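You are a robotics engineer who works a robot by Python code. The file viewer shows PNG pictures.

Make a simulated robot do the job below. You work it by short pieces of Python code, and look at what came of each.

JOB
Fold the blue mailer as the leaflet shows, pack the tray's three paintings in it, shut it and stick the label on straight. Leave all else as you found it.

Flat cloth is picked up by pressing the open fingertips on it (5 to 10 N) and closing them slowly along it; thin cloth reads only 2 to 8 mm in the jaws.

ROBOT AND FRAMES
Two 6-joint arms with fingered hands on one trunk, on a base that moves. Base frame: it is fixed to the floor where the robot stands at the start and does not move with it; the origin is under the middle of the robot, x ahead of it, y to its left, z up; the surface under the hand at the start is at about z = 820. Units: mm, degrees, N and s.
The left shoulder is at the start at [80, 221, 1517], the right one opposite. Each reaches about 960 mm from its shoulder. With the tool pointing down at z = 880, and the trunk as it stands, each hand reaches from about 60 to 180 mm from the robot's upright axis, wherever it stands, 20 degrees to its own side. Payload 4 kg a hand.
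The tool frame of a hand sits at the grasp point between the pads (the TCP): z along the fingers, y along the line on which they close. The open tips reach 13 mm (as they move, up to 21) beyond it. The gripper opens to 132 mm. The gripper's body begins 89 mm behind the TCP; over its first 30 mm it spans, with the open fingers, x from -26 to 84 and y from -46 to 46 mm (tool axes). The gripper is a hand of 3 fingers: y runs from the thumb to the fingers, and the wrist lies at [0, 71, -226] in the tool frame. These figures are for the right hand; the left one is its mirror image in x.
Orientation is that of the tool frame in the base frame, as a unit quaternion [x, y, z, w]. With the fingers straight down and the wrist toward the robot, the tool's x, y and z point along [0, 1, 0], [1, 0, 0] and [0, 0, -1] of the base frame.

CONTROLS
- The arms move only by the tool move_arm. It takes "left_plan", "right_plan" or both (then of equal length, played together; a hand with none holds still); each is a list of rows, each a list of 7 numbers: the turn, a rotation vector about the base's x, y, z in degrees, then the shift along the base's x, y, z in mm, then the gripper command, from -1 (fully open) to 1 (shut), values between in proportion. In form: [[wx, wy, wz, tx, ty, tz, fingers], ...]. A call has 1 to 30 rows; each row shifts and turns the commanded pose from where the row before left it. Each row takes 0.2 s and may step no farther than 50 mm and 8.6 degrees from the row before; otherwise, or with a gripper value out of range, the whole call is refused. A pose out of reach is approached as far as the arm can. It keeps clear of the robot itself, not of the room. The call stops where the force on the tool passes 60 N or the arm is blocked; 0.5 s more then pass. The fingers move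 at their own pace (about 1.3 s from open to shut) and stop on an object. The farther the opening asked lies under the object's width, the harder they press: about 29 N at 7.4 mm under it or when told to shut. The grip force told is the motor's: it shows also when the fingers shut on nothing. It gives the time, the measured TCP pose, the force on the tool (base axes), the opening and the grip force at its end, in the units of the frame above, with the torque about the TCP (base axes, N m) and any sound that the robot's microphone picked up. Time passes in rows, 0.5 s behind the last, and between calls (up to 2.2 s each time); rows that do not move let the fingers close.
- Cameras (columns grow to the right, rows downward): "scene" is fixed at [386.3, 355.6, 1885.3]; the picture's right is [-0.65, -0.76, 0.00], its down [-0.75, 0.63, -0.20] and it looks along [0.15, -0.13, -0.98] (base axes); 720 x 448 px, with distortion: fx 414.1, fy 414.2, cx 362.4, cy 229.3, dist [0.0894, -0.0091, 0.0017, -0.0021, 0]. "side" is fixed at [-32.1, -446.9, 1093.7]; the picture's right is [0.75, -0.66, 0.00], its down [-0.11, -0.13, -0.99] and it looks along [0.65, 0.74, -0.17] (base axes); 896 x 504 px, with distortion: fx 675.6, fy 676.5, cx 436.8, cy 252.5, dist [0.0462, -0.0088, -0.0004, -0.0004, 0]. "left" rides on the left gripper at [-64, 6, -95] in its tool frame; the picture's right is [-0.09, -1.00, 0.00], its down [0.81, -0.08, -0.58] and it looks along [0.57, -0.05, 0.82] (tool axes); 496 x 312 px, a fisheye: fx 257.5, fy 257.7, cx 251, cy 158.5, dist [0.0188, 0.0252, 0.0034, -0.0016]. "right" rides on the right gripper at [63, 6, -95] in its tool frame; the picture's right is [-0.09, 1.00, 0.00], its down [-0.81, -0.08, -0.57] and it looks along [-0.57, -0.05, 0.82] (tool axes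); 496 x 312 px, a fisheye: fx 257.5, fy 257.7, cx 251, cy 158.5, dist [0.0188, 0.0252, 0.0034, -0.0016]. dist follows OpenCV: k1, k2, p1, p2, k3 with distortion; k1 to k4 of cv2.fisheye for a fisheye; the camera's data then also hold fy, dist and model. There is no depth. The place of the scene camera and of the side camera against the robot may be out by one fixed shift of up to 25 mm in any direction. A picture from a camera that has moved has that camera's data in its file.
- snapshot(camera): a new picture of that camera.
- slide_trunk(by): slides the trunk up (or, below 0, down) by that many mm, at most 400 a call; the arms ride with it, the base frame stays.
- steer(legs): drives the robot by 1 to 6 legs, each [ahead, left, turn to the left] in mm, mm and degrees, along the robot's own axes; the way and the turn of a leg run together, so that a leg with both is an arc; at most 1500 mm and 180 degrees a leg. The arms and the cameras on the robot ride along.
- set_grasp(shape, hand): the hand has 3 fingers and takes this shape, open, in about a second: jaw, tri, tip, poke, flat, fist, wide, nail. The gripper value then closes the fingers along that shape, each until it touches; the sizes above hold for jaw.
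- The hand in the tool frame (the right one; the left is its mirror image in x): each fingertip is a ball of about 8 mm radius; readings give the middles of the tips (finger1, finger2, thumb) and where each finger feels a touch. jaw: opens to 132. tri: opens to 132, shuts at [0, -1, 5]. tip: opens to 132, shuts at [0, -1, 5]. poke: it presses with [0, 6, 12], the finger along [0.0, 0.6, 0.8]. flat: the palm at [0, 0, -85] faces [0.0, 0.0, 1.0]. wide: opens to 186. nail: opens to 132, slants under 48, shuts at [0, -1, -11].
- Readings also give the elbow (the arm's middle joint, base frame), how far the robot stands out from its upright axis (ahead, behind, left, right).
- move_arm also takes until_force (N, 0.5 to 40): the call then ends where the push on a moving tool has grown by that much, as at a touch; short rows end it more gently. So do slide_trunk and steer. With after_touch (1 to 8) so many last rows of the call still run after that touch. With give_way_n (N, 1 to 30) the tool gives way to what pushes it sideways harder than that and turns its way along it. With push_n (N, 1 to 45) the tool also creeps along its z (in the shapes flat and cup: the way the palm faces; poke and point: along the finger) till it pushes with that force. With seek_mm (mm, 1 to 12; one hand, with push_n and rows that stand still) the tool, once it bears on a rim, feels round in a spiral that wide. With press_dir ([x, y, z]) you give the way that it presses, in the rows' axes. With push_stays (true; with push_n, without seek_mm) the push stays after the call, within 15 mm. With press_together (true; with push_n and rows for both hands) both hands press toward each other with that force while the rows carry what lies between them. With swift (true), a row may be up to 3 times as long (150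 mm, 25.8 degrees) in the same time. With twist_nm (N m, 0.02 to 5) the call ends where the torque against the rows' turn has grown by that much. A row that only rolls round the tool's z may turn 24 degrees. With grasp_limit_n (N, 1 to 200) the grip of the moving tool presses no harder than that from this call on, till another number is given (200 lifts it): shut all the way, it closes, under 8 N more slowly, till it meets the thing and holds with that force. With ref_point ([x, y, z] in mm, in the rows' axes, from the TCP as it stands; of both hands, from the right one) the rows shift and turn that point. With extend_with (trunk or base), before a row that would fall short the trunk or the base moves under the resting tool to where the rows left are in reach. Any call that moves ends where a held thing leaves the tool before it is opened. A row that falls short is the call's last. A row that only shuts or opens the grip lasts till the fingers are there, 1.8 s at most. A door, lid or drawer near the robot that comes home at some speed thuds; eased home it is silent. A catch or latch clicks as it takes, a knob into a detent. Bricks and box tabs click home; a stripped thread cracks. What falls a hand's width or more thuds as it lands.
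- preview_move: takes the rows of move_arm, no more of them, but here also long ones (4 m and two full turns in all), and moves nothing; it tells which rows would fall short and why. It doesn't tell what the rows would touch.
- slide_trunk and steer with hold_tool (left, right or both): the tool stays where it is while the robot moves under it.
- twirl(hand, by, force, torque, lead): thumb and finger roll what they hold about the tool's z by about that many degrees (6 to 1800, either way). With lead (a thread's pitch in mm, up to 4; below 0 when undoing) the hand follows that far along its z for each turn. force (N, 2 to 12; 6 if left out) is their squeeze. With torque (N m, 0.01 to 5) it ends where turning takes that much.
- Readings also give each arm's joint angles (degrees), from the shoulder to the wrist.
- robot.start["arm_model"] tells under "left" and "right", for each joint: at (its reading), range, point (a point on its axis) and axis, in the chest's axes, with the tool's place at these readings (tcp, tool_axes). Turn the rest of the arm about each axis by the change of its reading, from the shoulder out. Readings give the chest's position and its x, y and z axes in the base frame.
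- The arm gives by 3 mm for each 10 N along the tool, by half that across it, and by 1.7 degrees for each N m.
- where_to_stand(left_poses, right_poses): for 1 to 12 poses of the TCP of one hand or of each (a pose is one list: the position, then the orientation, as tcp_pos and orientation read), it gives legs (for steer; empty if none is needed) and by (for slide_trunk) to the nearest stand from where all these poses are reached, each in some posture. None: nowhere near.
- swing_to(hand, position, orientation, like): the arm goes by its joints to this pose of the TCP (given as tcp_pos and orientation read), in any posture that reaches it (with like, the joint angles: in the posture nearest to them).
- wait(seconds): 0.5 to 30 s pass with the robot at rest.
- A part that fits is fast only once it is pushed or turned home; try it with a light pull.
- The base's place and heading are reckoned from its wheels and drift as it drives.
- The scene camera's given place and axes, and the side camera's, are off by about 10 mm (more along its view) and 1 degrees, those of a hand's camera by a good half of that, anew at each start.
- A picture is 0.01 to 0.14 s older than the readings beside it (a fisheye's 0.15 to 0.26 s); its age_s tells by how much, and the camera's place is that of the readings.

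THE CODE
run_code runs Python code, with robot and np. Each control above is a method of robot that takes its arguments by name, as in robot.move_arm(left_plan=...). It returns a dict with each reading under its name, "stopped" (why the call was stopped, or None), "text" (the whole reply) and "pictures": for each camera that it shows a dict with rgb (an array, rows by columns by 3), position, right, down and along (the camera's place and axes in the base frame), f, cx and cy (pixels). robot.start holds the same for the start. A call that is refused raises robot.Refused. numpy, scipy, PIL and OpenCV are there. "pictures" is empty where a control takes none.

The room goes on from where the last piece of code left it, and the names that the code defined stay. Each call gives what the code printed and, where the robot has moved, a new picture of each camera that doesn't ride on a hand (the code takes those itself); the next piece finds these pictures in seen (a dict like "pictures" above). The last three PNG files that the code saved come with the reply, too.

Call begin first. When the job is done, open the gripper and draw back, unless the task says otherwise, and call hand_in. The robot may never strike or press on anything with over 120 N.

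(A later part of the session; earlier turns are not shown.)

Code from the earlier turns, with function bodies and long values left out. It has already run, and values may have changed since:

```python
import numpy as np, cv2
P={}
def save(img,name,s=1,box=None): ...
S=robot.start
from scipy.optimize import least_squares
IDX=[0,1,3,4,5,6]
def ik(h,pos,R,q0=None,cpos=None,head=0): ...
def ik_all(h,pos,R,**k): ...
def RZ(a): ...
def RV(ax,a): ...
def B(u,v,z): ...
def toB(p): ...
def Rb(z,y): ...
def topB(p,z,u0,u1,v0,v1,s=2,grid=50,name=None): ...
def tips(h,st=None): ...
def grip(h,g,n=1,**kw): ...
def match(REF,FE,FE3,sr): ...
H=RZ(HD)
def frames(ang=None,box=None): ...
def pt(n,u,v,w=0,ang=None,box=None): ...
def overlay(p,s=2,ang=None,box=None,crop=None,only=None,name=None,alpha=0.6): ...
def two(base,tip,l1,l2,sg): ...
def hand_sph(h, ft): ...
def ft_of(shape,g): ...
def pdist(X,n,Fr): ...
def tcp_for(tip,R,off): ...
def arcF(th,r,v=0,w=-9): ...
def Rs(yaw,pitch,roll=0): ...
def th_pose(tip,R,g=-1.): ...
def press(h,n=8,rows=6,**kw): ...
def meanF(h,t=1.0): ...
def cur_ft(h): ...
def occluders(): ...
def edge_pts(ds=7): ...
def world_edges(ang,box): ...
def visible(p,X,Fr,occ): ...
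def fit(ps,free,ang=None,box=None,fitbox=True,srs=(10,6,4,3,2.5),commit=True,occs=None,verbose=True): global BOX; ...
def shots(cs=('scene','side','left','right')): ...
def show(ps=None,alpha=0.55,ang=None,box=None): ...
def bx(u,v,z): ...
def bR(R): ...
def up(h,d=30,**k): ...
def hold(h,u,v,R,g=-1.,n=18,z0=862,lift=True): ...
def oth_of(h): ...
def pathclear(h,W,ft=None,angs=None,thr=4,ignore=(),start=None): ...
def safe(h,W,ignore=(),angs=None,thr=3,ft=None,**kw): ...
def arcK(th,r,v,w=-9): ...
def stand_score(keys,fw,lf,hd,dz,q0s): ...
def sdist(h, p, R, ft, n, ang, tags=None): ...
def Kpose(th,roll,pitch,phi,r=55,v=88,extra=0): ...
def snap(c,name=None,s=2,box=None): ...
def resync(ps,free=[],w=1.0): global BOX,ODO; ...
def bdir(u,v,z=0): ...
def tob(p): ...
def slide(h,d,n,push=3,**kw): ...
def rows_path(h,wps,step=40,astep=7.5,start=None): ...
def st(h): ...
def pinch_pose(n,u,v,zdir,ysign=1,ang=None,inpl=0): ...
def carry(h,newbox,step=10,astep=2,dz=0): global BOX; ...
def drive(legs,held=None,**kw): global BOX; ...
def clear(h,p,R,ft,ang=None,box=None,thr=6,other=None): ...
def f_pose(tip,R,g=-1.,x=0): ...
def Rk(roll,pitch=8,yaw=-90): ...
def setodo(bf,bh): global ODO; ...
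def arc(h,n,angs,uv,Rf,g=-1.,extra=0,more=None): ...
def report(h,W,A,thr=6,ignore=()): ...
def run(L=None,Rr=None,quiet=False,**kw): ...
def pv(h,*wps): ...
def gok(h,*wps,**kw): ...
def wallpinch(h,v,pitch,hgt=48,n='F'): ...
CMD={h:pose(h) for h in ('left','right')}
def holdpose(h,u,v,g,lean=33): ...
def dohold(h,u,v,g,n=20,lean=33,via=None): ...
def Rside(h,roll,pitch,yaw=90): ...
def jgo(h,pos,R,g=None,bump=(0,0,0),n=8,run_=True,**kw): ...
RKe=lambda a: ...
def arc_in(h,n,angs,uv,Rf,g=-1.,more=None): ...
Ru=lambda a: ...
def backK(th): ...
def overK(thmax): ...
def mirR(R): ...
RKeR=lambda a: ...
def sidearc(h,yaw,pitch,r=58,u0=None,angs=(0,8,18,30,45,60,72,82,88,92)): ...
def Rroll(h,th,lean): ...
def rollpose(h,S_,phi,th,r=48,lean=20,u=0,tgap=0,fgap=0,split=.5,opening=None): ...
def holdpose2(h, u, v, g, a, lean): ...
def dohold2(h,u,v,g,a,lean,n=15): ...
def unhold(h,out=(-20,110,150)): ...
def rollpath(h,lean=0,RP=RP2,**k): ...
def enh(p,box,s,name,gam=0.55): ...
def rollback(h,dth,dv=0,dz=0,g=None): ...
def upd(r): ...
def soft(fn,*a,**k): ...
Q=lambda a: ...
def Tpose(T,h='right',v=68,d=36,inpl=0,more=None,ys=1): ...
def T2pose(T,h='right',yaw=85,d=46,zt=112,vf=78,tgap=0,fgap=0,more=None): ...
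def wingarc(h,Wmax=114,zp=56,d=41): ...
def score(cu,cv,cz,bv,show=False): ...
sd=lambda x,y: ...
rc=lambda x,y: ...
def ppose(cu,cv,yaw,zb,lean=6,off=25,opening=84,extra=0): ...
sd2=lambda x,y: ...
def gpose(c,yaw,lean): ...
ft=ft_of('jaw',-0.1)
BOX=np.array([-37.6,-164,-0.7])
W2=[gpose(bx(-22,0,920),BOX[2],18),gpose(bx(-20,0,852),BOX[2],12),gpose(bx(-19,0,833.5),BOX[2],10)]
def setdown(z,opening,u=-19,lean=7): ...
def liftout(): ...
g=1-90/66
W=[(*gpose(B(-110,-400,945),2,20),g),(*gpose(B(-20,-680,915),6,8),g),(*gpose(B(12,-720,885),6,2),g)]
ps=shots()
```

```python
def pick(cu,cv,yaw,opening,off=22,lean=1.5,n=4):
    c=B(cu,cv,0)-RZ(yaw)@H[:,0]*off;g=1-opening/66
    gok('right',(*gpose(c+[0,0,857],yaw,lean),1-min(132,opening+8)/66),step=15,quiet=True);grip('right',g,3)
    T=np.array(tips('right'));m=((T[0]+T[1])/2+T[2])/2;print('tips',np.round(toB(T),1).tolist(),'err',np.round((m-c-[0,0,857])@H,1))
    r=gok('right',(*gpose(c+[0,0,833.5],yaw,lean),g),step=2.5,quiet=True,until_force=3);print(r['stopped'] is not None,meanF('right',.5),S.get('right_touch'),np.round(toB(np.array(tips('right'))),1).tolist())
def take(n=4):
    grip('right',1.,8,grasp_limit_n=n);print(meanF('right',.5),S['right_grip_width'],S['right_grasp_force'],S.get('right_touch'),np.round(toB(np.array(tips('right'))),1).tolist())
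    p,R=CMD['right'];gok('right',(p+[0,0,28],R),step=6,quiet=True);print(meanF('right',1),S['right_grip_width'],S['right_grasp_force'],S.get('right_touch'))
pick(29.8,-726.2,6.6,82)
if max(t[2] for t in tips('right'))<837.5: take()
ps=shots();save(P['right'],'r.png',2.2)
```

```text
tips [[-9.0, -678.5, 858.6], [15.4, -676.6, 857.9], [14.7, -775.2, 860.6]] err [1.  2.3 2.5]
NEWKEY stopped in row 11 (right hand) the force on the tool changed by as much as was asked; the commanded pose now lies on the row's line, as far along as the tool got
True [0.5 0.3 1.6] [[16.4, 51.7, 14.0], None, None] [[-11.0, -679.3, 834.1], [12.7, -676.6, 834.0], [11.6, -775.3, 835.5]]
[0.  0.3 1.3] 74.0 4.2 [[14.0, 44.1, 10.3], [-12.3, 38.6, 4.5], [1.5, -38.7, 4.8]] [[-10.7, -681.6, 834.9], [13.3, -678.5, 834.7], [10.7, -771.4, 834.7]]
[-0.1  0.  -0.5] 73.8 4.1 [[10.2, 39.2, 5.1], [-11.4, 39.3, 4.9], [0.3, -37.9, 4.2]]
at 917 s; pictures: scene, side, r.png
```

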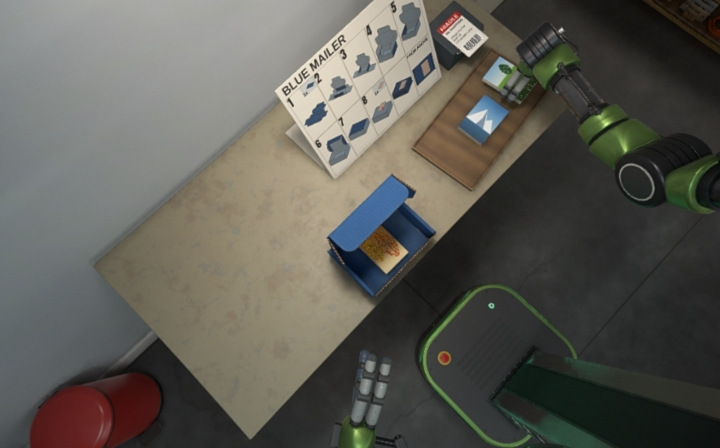

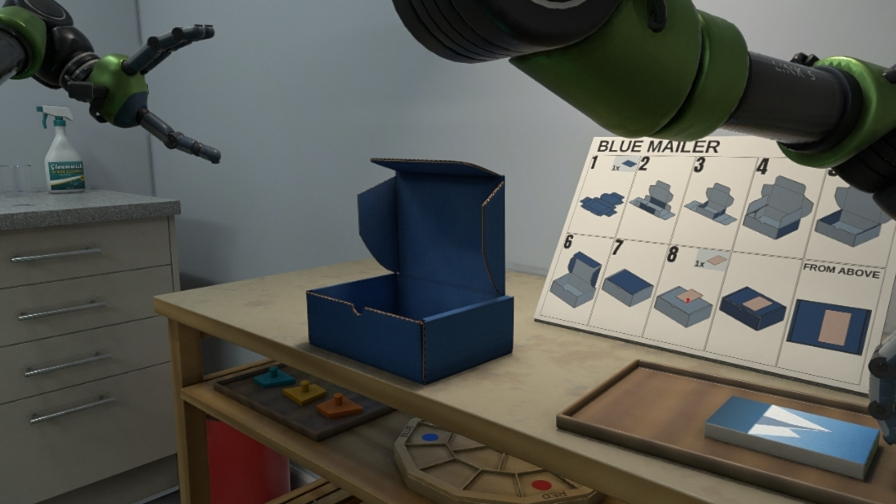

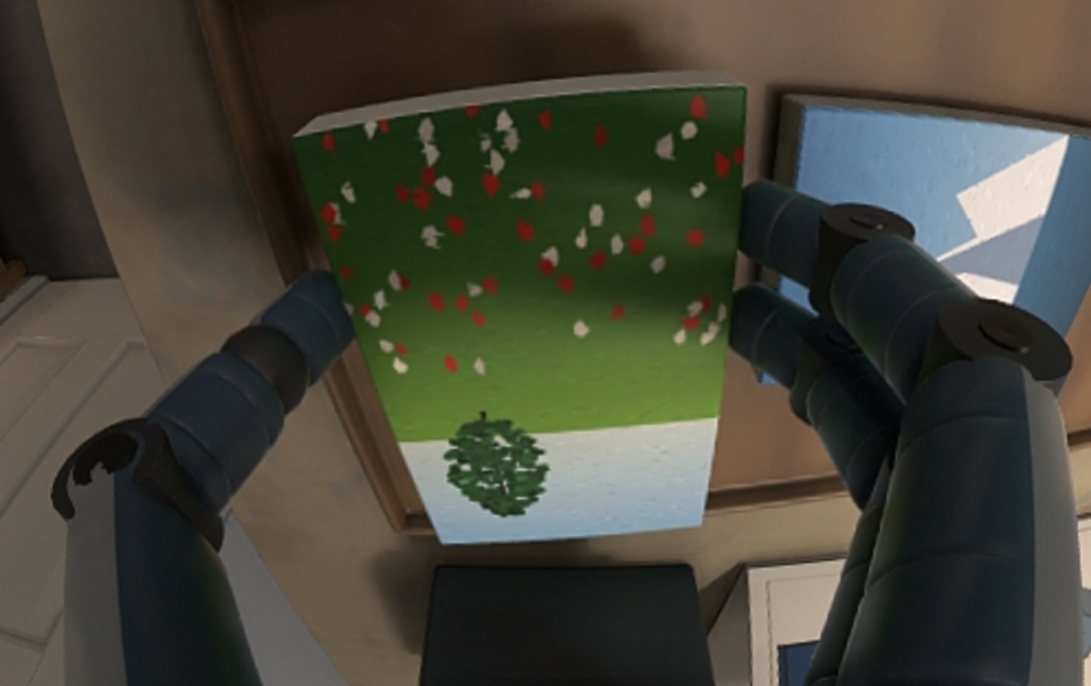

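```python
W=[gpose(B(-40,-690,900),5,10),gpose(B(-70,-470,920),3,16),gpose(bx(-92,-170,930),BOX[2],22),gpose(bx(-90,0,930),BOX[2],22)]
W2=[gpose(bx(-24,0,920),BOX[2],18),gpose(bx(-22,0,864),BOX[2],11)]
print(pathclear('right',W+W2,ft,None,16,('base','table')),pv('right',*W,*W2))
gok('right',*W,step=20,astep=3,quiet=True);print(S['right_grip_width'],S['right_grasp_force'],S.get('right_touch'))
assert S.get('right_touch')
gok('right',W2[0],step=10,astep=2,quiet=True);gok('right',W2[1],step=6,astep=2,quiet=True)
setdown(845,90,u=-22,lean=6)
liftout()
ps=shots();fit(ps,['lid']);show()
```

```text
{} None
73.8 4.0 [[10.7, 38.9, 5.1], [-11.9, 39.1, 5.3], [-0.5, -37.9, 4.6]]
[0.1 0.1 0.9] [[11.2, 39.0, 4.9], [-10.8, 39.3, 5.2], [-0.3, -38.1, 4.2]] [array([-32.1,  46.5, 844.3]), array([ -7.9,  46.8, 846.1]), array([-21.1, -45.2, 845.6])]
None 90.5
fit box [ -37.  -164.8   -0.8] {'lid': -1.4} med 0.45 n 1163
at 938 s; pictures: scene, side, a.png, l.png, r.png
```

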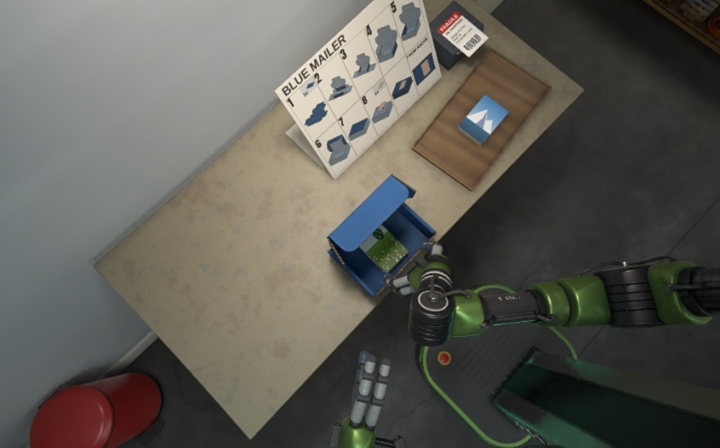

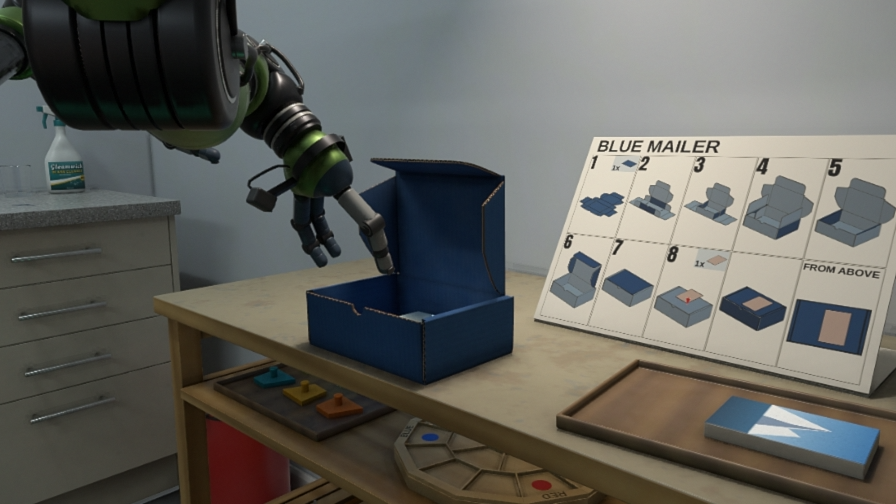

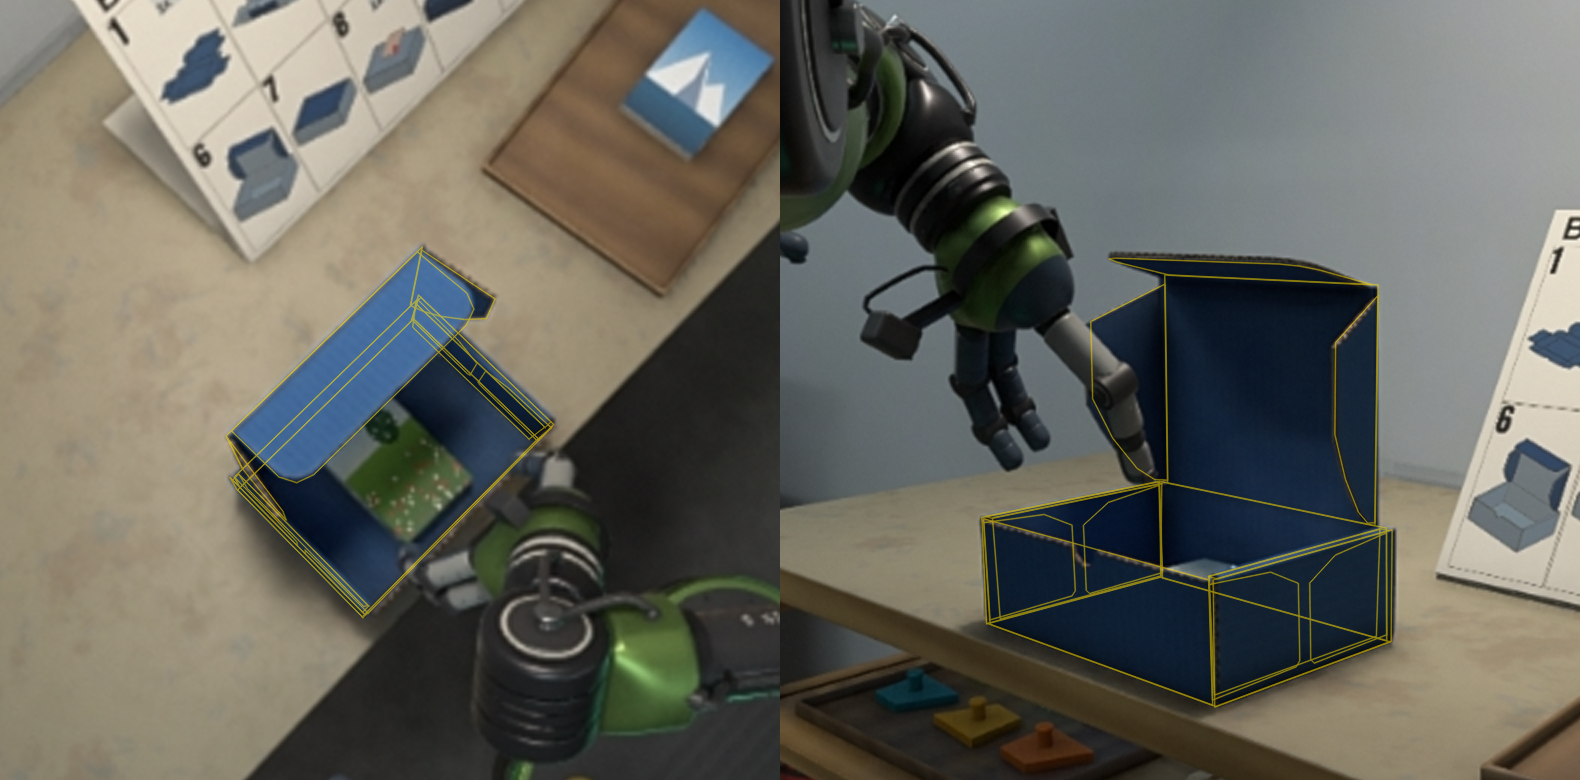

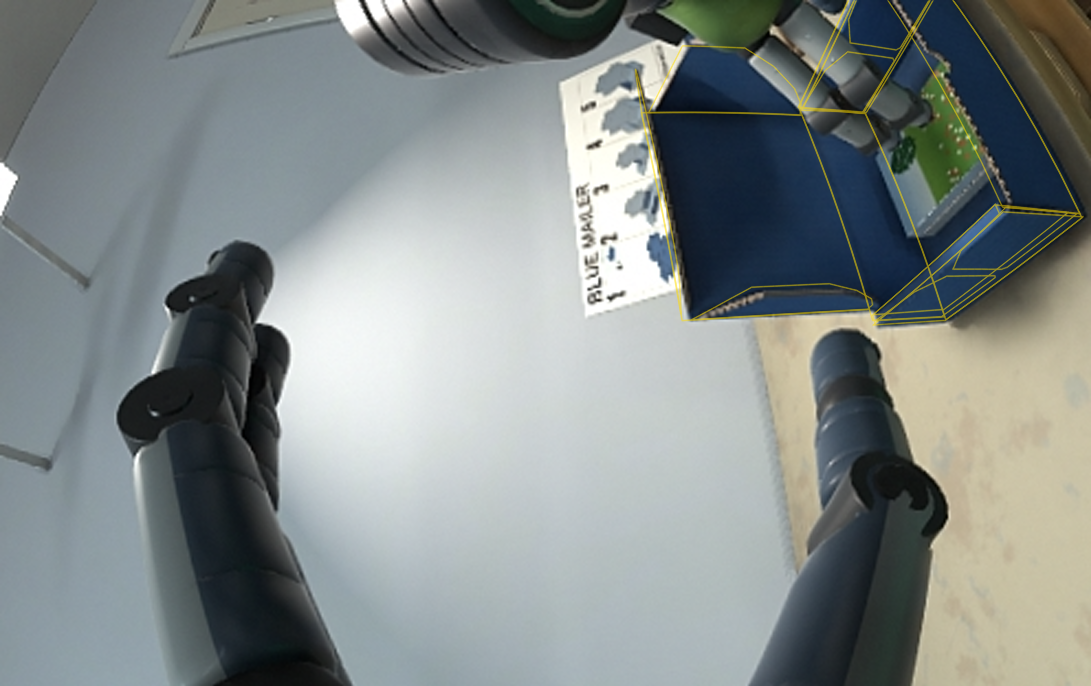

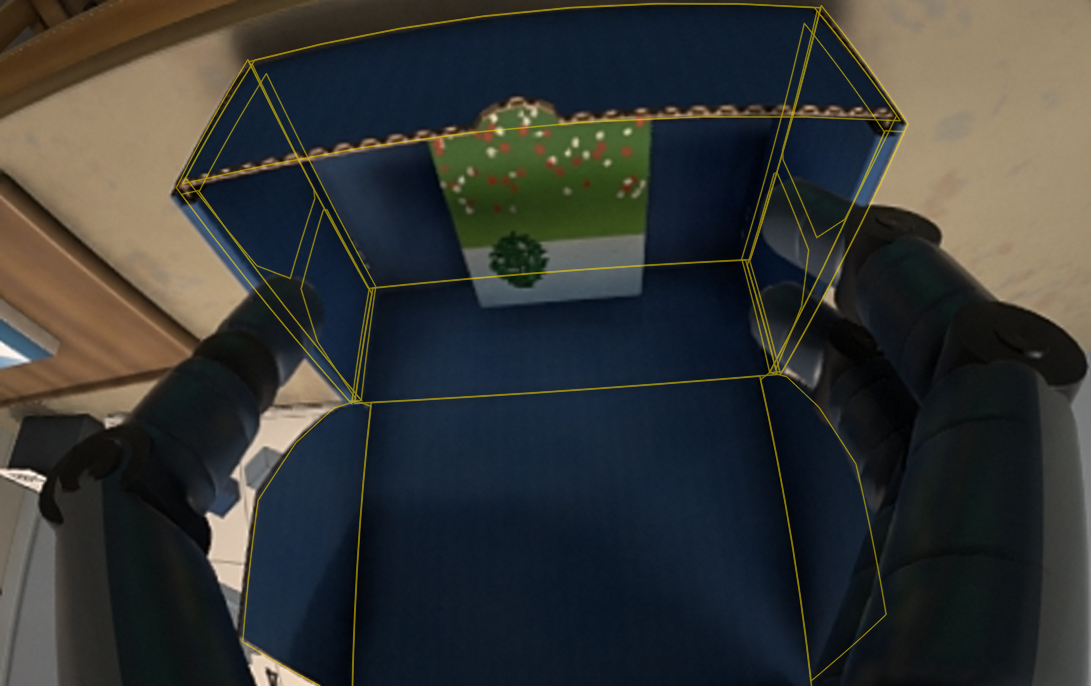

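```python
W=[(*gpose(B(-110,-400,945),2,20),-1.),(*gpose(B(-30,-590,915),4,8),-1.),(*gpose(B(0,-610,885),4.5,2),-1.)]
print(pathclear('right',W,None,None,12,()),pv('right',*W))
safe('right',W,step=35)
ps=shots();save(P['right'],'l.png',2.2);topB(P['right'],837.5,-70,130,-710,-510,5,20,'r.png');print([np.round(toB(t),1) for t in tips('right')])
```

```text
{} None
[array([ -19.2, -537. ,  881.5]), array([   4.9, -535.6,  883.4]), array([   3.6, -683.6,  882.7])]
at 942 s; pictures: scene, side, l.png, r.png
```

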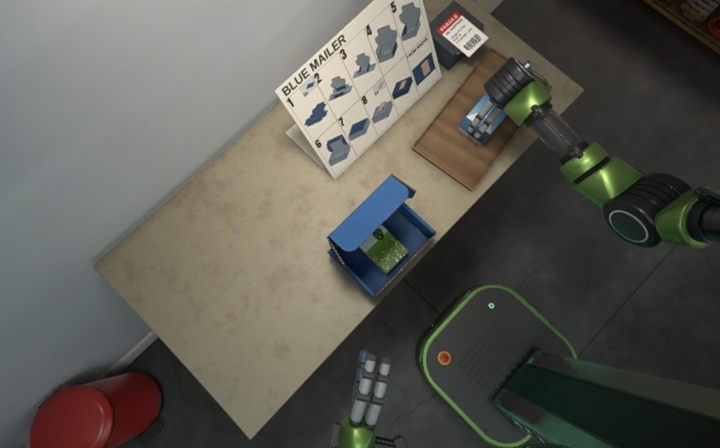

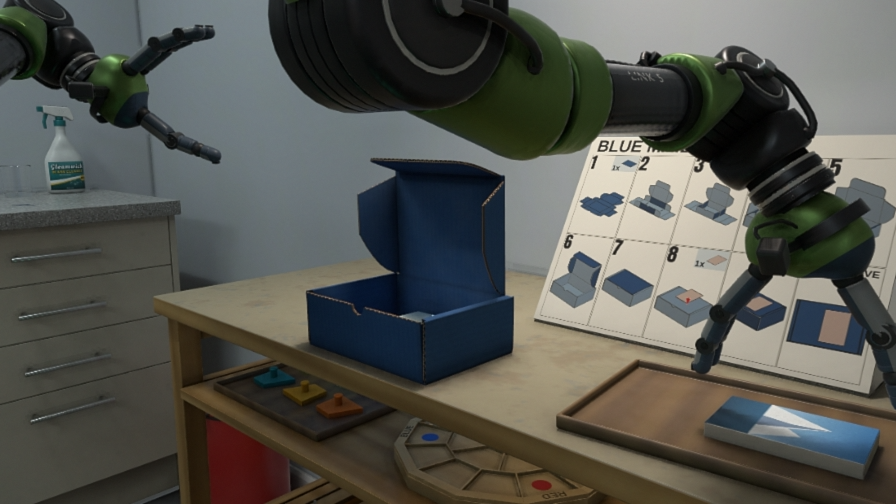

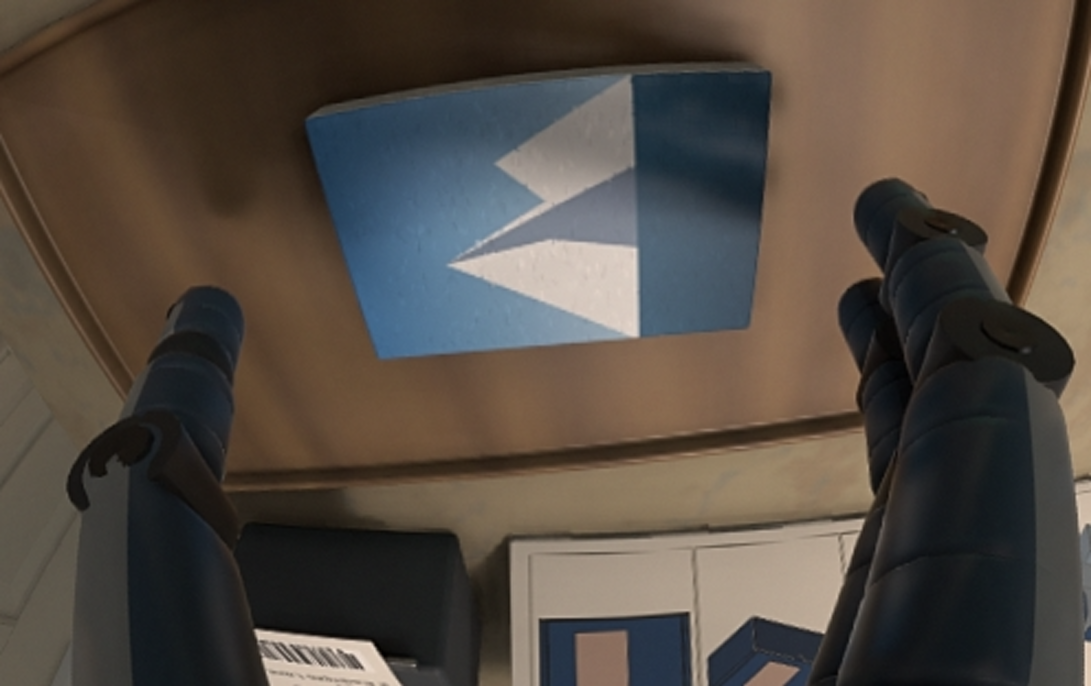

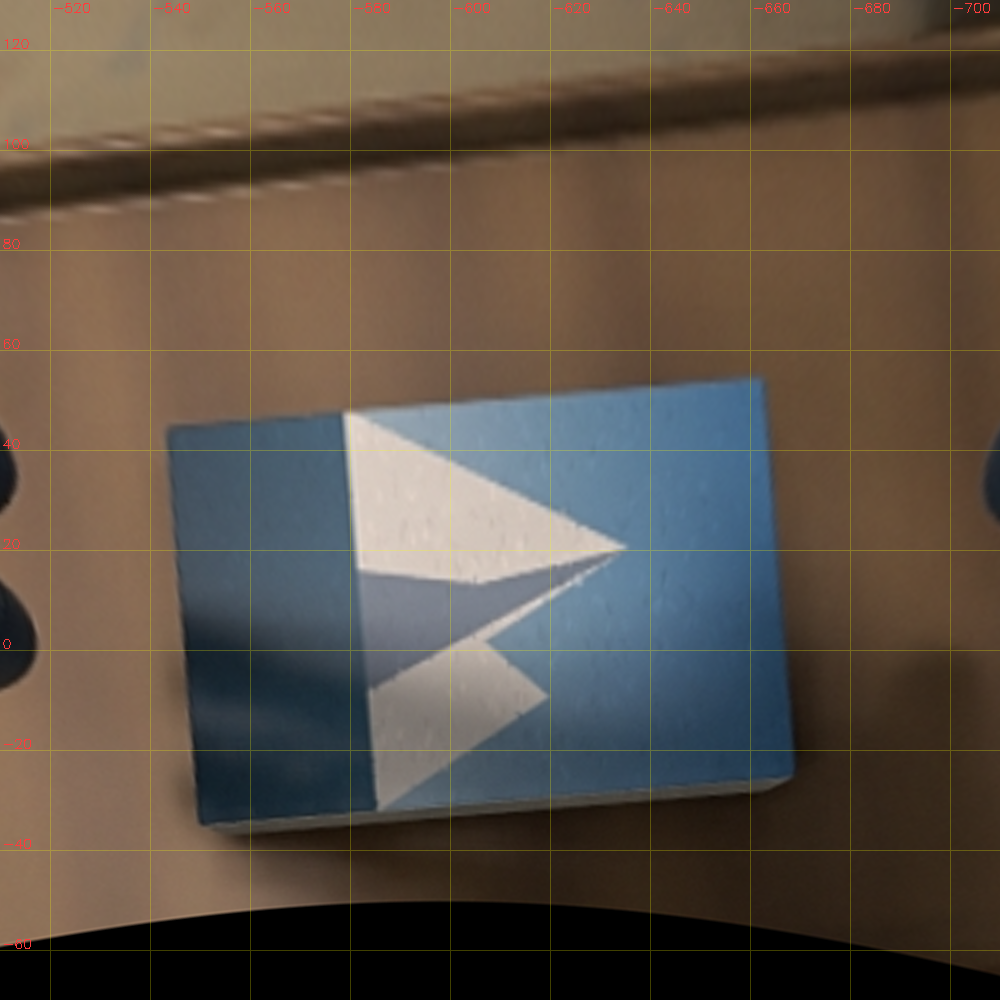

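```python
pick(9.9,-606.1,4.6,132,off=13)
assert max(t[2] for t in tips('right'))<837.8
take()
save(snap('right'),'c.png',2.2)
assert S.get('right_touch') and all(S['right_touch'])
W=[gpose(B(-45,-570,905),4,12),gpose(B(-70,-470,920),3,16),gpose(bx(-85,-170,930),BOX[2],22),gpose(bx(-85,0,930),BOX[2],22)]
W2=[gpose(bx(-22,0,920),BOX[2],18),gpose(bx(-19,0,876),BOX[2],11)]
ft2=ft_of('jaw',-0.8)
print(pathclear('right',W+W2,ft2,None,12,('base','table')),pv('right',*W,*W2))
gok('right',*W,step=20,astep=3,quiet=True);print(S['right_grip_width'],S['right_grasp_force'],S.get('right_touch'))
assert S.get('right_touch')
gok('right',W2[0],step=10,astep=2,quiet=True);gok('right',W2[1],step=6,astep=2,quiet=True)
setdown(858,130,u=-18,lean=6)
liftout()
ps=shots();fit(ps,['lid']);show()
```

```text
tips [[-21.0, -532.1, 856.6], [3.2, -530.5, 858.0], [3.0, -678.5, 857.4]] err [0.1 2.2 0.4]
False [ 0.  -0.3 -0.2] None [[-19.3, -535.1, 834.3], [4.9, -533.7, 835.8], [3.5, -681.7, 836.1]]
[ 0.3 -0.1  0.2] 117.5 4.2 [[12.7, 58.7, 6.2], [-12.2, 58.0, 7.1], [-0.1, -58.5, 0.9]] [[-19.0, -543.7, 833.3], [4.9, -541.7, 834.5], [3.6, -674.5, 835.2]]
[ 0.1  0.1 -0.3] 117.8 4.0 [[11.5, 56.0, 5.9], [-11.4, 56.7, 5.5], [-0.1, -59.2, 0.5]]
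{} None
117.8 4.0 [[10.9, 57.6, 6.4], [-11.8, 57.3, 5.9], [-0.1, -59.3, 0.8]]
[-0.2  0.2 -0.4] [[11.9, 58.0, 5.7], [-12.1, 57.5, 6.4], [-0.6, -60.4, 0.1]] [array([-31.1,  65.7, 858. ]), array([ -6.5,  65.5, 861.2]), array([-18.9, -65.6, 860. ])]
None 131.6
fit box [ -37.  -163.8   -0.6] {'lid': -1.4} med 0.49 n 1165
at 971 s; pictures: scene, side, a.png, l.png, r.png
```

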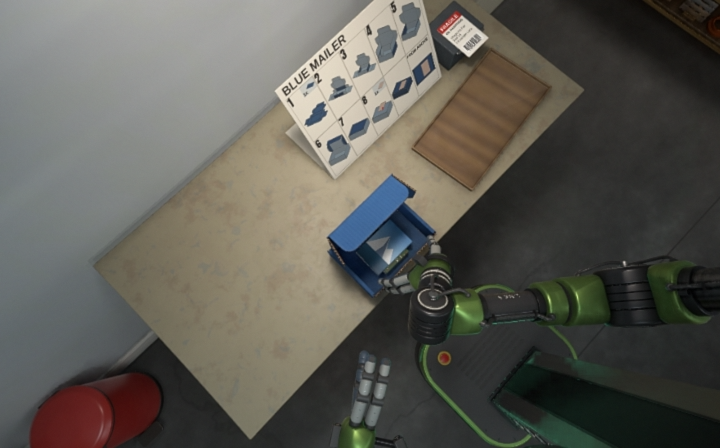

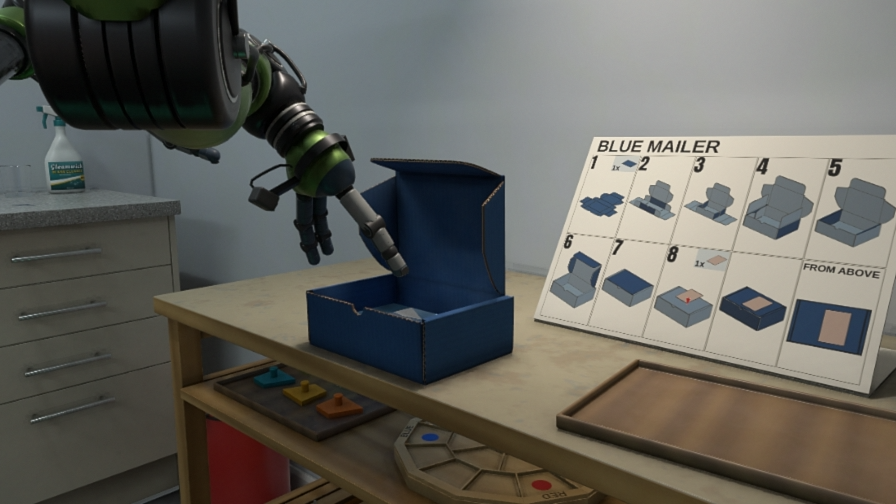

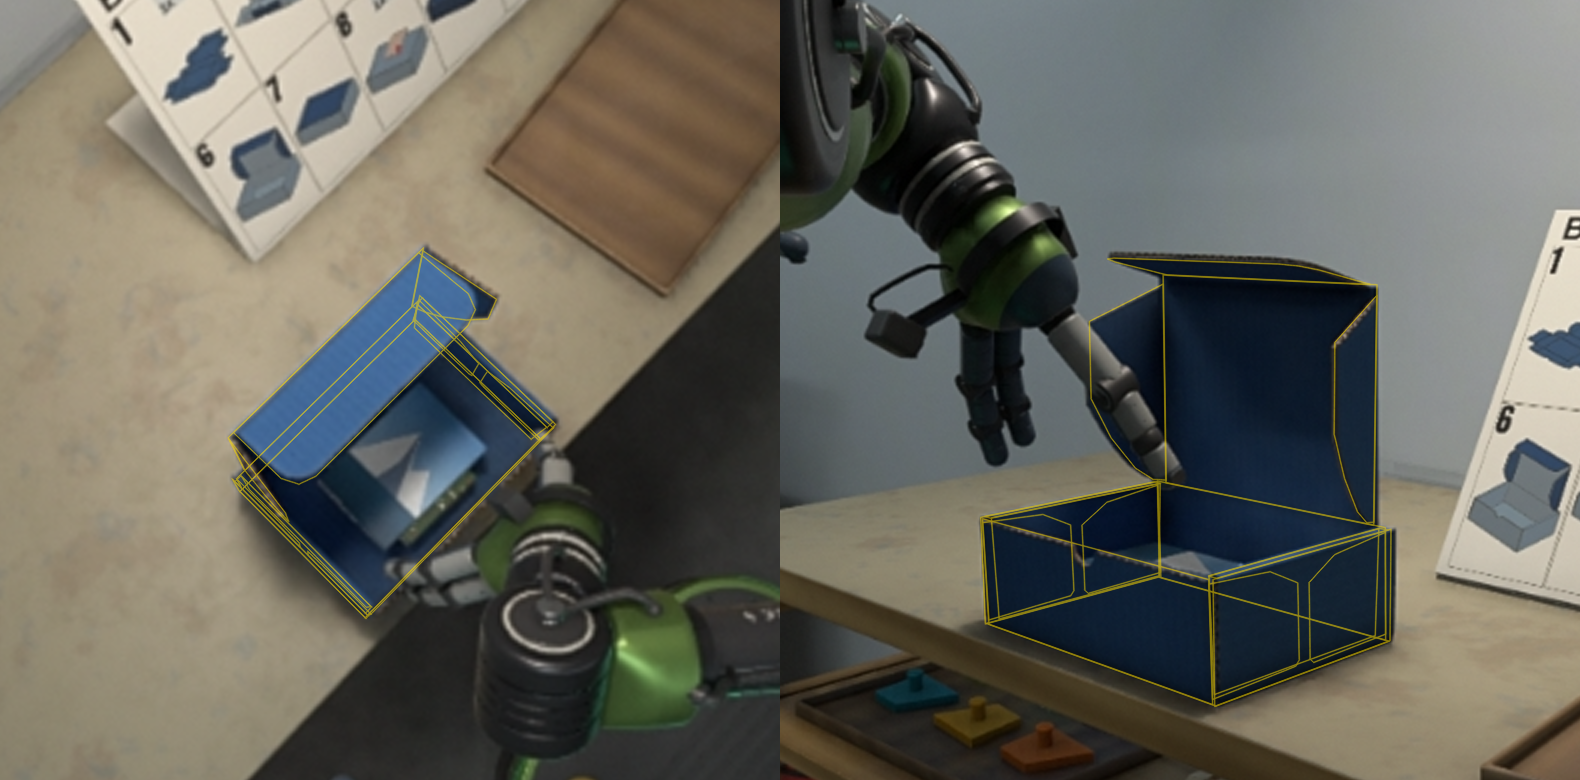

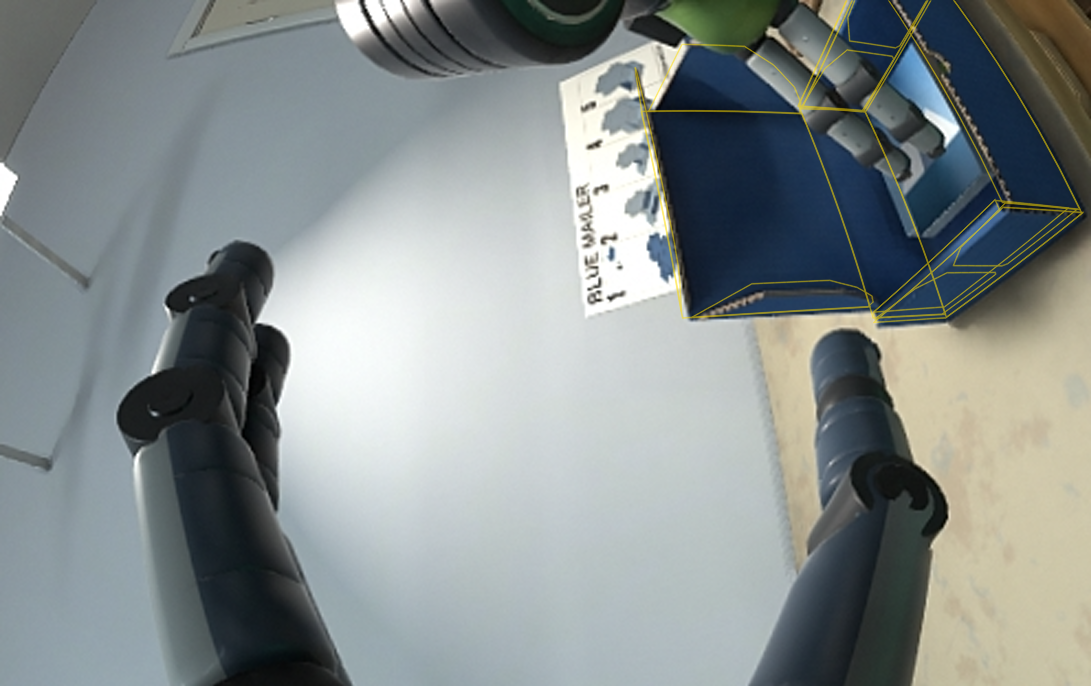

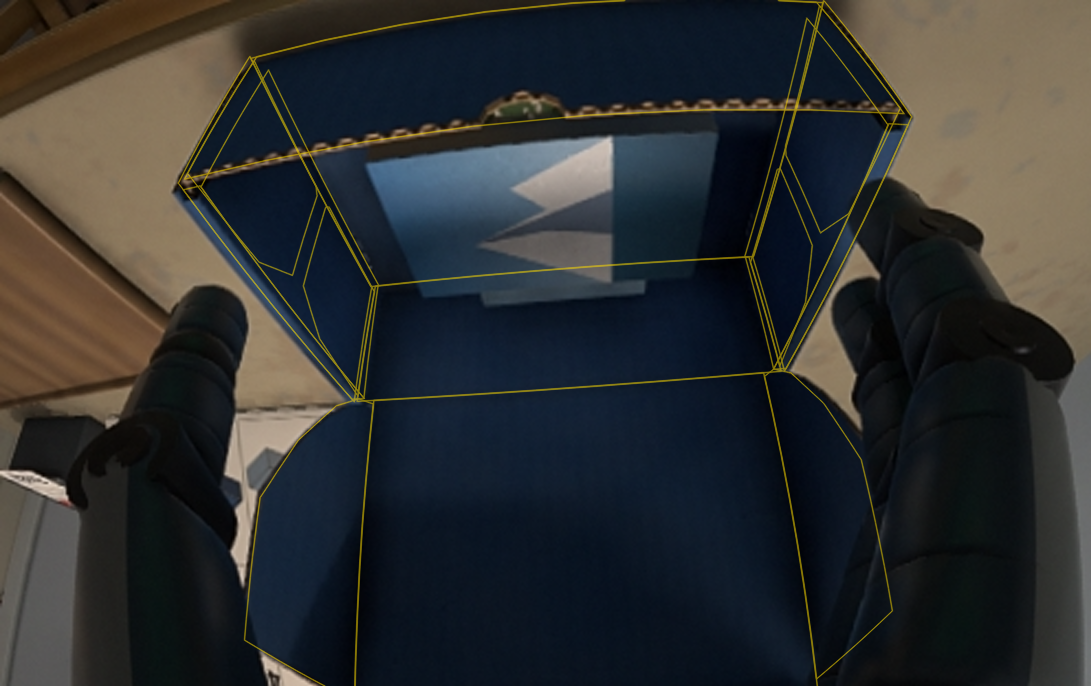

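```python
BOX=np.array([-37.4,-164.2,-0.7])
p,R=CMD['right'];safe('right',[(p+bdir(-30,-200,30),R)],step=35)
def strippose(u=-20,v=109,pitch=55,z=895+8):
    R=bR(Rb([0,-np.cos(np.radians(pitch)),-np.sin(np.radians(pitch))],[-1,0,0]))
    return th_pose(bx(u,v,z),R,-1.)
for pitch in (45,55):
  w=strippose(pitch=pitch);print(pitch,[np.round(s)[IDX] for s in ik_all('left',w[0],w[1])])
  for b,T in ((0,77),(30,77),(50,77),(62,77),(62,110),(90,90)):
    print('  ',b,T,clear('left',w[0],w[1],ft_of('jaw',-1),{'lid':b,'T':T,'WL':82 if b<35 else 88},thr=10))
def Fpose(b,T,e=14,d=40,v=-10,lean=0,tgap=0,fgap=0,yaw=0):
    an={'lid':b,'T':T};Fr=frames(an);Rt,tt=Fr['T'];Rl,tl=Fr['lid']
    def ev(x):
        R=bR(Rs(yaw,x[4]));R=RV(R[:,1],lean)@R;p=bx(*x[:3]);w=x[3]
        F=[(p+R@np.array([xx,w/2+8,4.5])-tl)@Rl for xx in (-12,12)];f=max(F,key=lambda q:q[2])
        Th=(p+R@np.array([0,-w/2-9,3.5])-tt)@Rt
        return [298.4-f[0]-e,Th[1]-v,-f[2]-9-fgap,-Th[2]-9-tgap,Th[0]-298.4-d],(p,R,1-w/66)
    x=least_squares(lambda x:ev(x)[0],[-50,v,960,45,60]).x
    return ev(x)[1],an,np.round(x)
for b,T,e,d in ((35,80,12,48),(38,100,12,45),(50,108,14,40),(62,111,16,34),(72,108,16,27)):
    w,an,x=Fpose(b,T,e,d);qq,er=ik('right',w[0],w[1],[-30,0,0,100,0,-80,30])
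    print(b,T,x,np.round(qq)[IDX],round(er),clear('right',w[0],w[1],ft_of('jaw',w[2]),an,thr=7))
```

```text
45 [array([  23.,   -5.,   93., -125.,   67.,  -20.]), array([ 23.,  -5.,  93.,  55., -67., 160.])]
   0 77 {'eFL:t3': 9.0, 'SL:t3': 0.0, 'ML:t3': 0.0, 'IL:t3': 3.0}
   30 77 {'eFL:t3': 9.0, 'SL:t3': 0.0, 'ML:t3': 0.0, 'IL:t3': 3.0, 'WL:t3': 9.0}
   50 77 {'eFL:t3': 9.0, 'SL:t3': 0.0, 'ML:t3': 0.0, 'IL:t3': 3.0, 'WL:t3': 2.0}
   62 77 {'eFL:t3': 9.0, 'SL:t3': 0.0, 'ML:t3': 0.0, 'IL:t3': 3.0, 'WL:t3': 3.0}
   62 110 {'eFL:t3': 9.0, 'SL:t3': 0.0, 'ML:t3': 0.0, 'IL:t3': 3.0, 'WL:t3': 3.0}
   90 90 {'lid:t3': 7.0, 'eFL:t3': 9.0, 'SL:t3': 0.0, 'ML:t3': 0.0, 'IL:t3': 3.0, 'WL:t3': 7.0}
55 [array([  19.,   -7.,   99., -136.,   64.,  -16.]), array([ 19.,  -7.,  99.,  44., -64., 164.])]
   0 77 {'eFL:t3': 9.0, 'SL:t3': 0.0, 'ML:t3': 0.0, 'IL:t3': 3.0}
   30 77 {'eFL:t3': 9.0, 'SL:t3': 0.0, 'ML:t3': 0.0, 'IL:t3': 3.0, 'WL:t3': 8.0}
   50 77 {'eFL:t3': 9.0, 'SL:t3': 0.0, 'ML:t3': 0.0, 'IL:t3': 3.0, 'WL:t3': 2.0}
   62 77 {'eFL:t3': 9.0, 'SL:t3': 0.0, 'ML:t3': 0.0, 'IL:t3': 3.0, 'WL:t3': 2.0}
   62 110 {'eFL:t3': 9.0, 'SL:t3': 0.0, 'ML:t3': 0.0, 'IL:t3': 3.0, 'WL:t3': 2.0}
   90 90 {'lid:t3': 7.0, 'eFL:t3': 9.0, 'SL:t3': 0.0, 'ML:t3': 0.0, 'IL:t3': 3.0, 'WL:t3': 7.0}
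35 80 [ -30.  -10. 1011.   45.   81.] [ -32.   25.   78.   20. -115.   44.] 62 {'lid:f3': -0.0, 'T:f3': 6.0, 'T:t3': 0.0}
38 100 [-32. -10. 999.  39.  63.] [ -36.   19.   89.    8. -115.   41.] 16 {'lid:f3': -0.0, 'T:f3': 6.0, 'T:t3': -0.0}
50 108 [-47. -10. 974.  34.  49.] [ -41.   11.   95.   -0. -106.   42.] 0 {'lid:f3': -0.0, 'T:t3': -0.0}
62 111 [-58. -10. 950.  29.  41.] [-45.   6.  95.  -6. -95.  45.] 0 {'lid:f3': -0.0, 'T:t3': -0.0}
72 108 [-66. -10. 930.  24.  39.] [-47.   4.  93.  -8. -90.  47.] 0 {'lid:f3': 0.0, 'T:t3': -0.0}
at 972 s; pictures: scene, side
```

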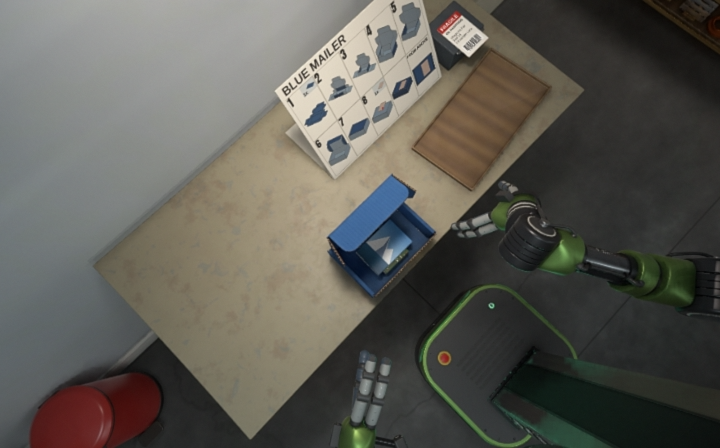

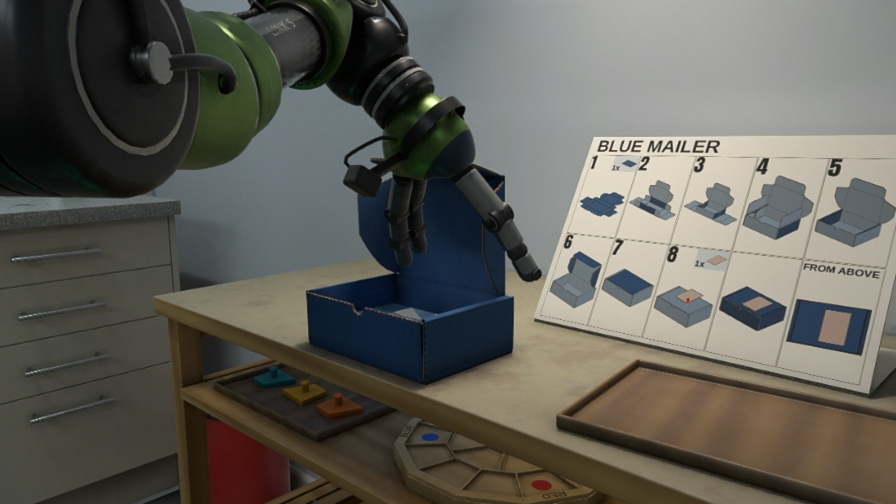

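```python
def strippose(u=-20,v=109,pitch=55,z=895+8,yaw=15):
    R=RZ(yaw)@bR(Rb([0,-np.cos(np.radians(pitch)),-np.sin(np.radians(pitch))],[-1,0,0]))
    return th_pose(bx(u,v,z),R,-1.)
for yaw in (0,-15,15):
    w=strippose(yaw=yaw);print(yaw,[np.round(s)[IDX] for s in ik_all('left',w[0],w[1])],[clear('left',w[0],w[1],ft_of('jaw',-1),{'lid':b,'T':T,'WL':88},thr=25).keys() for b,T in ((62,77),)])
w=strippose(yaw=0,z=925,v=112)
W=jgo('left',w[0]+bdir(-10,40,30),w[1],-1.,run_=False);print(pathclear('left',W+[w],None,None,10,()),pv('left',*W,w))
safe('left',W+[w],step=30)
ps=shots();fit(ps,['lid'],commit=False);fit([ps[2]],[],commit=False);show()
```

```text
0 [array([  19.,   -7.,   99., -136.,   64.,  -16.]), array([ 19.,  -7.,  99.,  44., -64., 164.])] [dict_keys(['lid:t2', 'lid:t3', 'eFL:t3', 'SL:t2', 'SL:t3', 'ML:t2', 'ML:t3', 'IL:t3', 'WL:t2', 'WL:t3'])]
-15 [array([  21.,   -0.,   92., -131.,   77.,  -29.]), array([ 21.,  -0.,  92.,  49., -77., 151.])] [dict_keys(['lid:t2', 'lid:t3', 'eFL:t3', 'SL:t2', 'SL:t3', 'ML:t2', 'ML:t3', 'IL:t3', 'WL:t2', 'WL:t3'])]
15 [array([  13.,  -13.,  105., -147.,   50.,    3.])] [dict_keys(['lid:t2', 'lid:t3', 'eFL:t3', 'SL:t2', 'SL:t3', 'ML:t2', 'ML:t3', 'IL:t3', 'WL:t2', 'WL:t3'])]
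{} None
fit box [ -37.7 -165.1   -0.4] {'lid': -1.4} med 0.35 n 1140
fit box [ -38.1 -165.1   -0.4] {} med 0.26 n 353
at 982 s; pictures: scene, side, a.png, l.png, r.png
```

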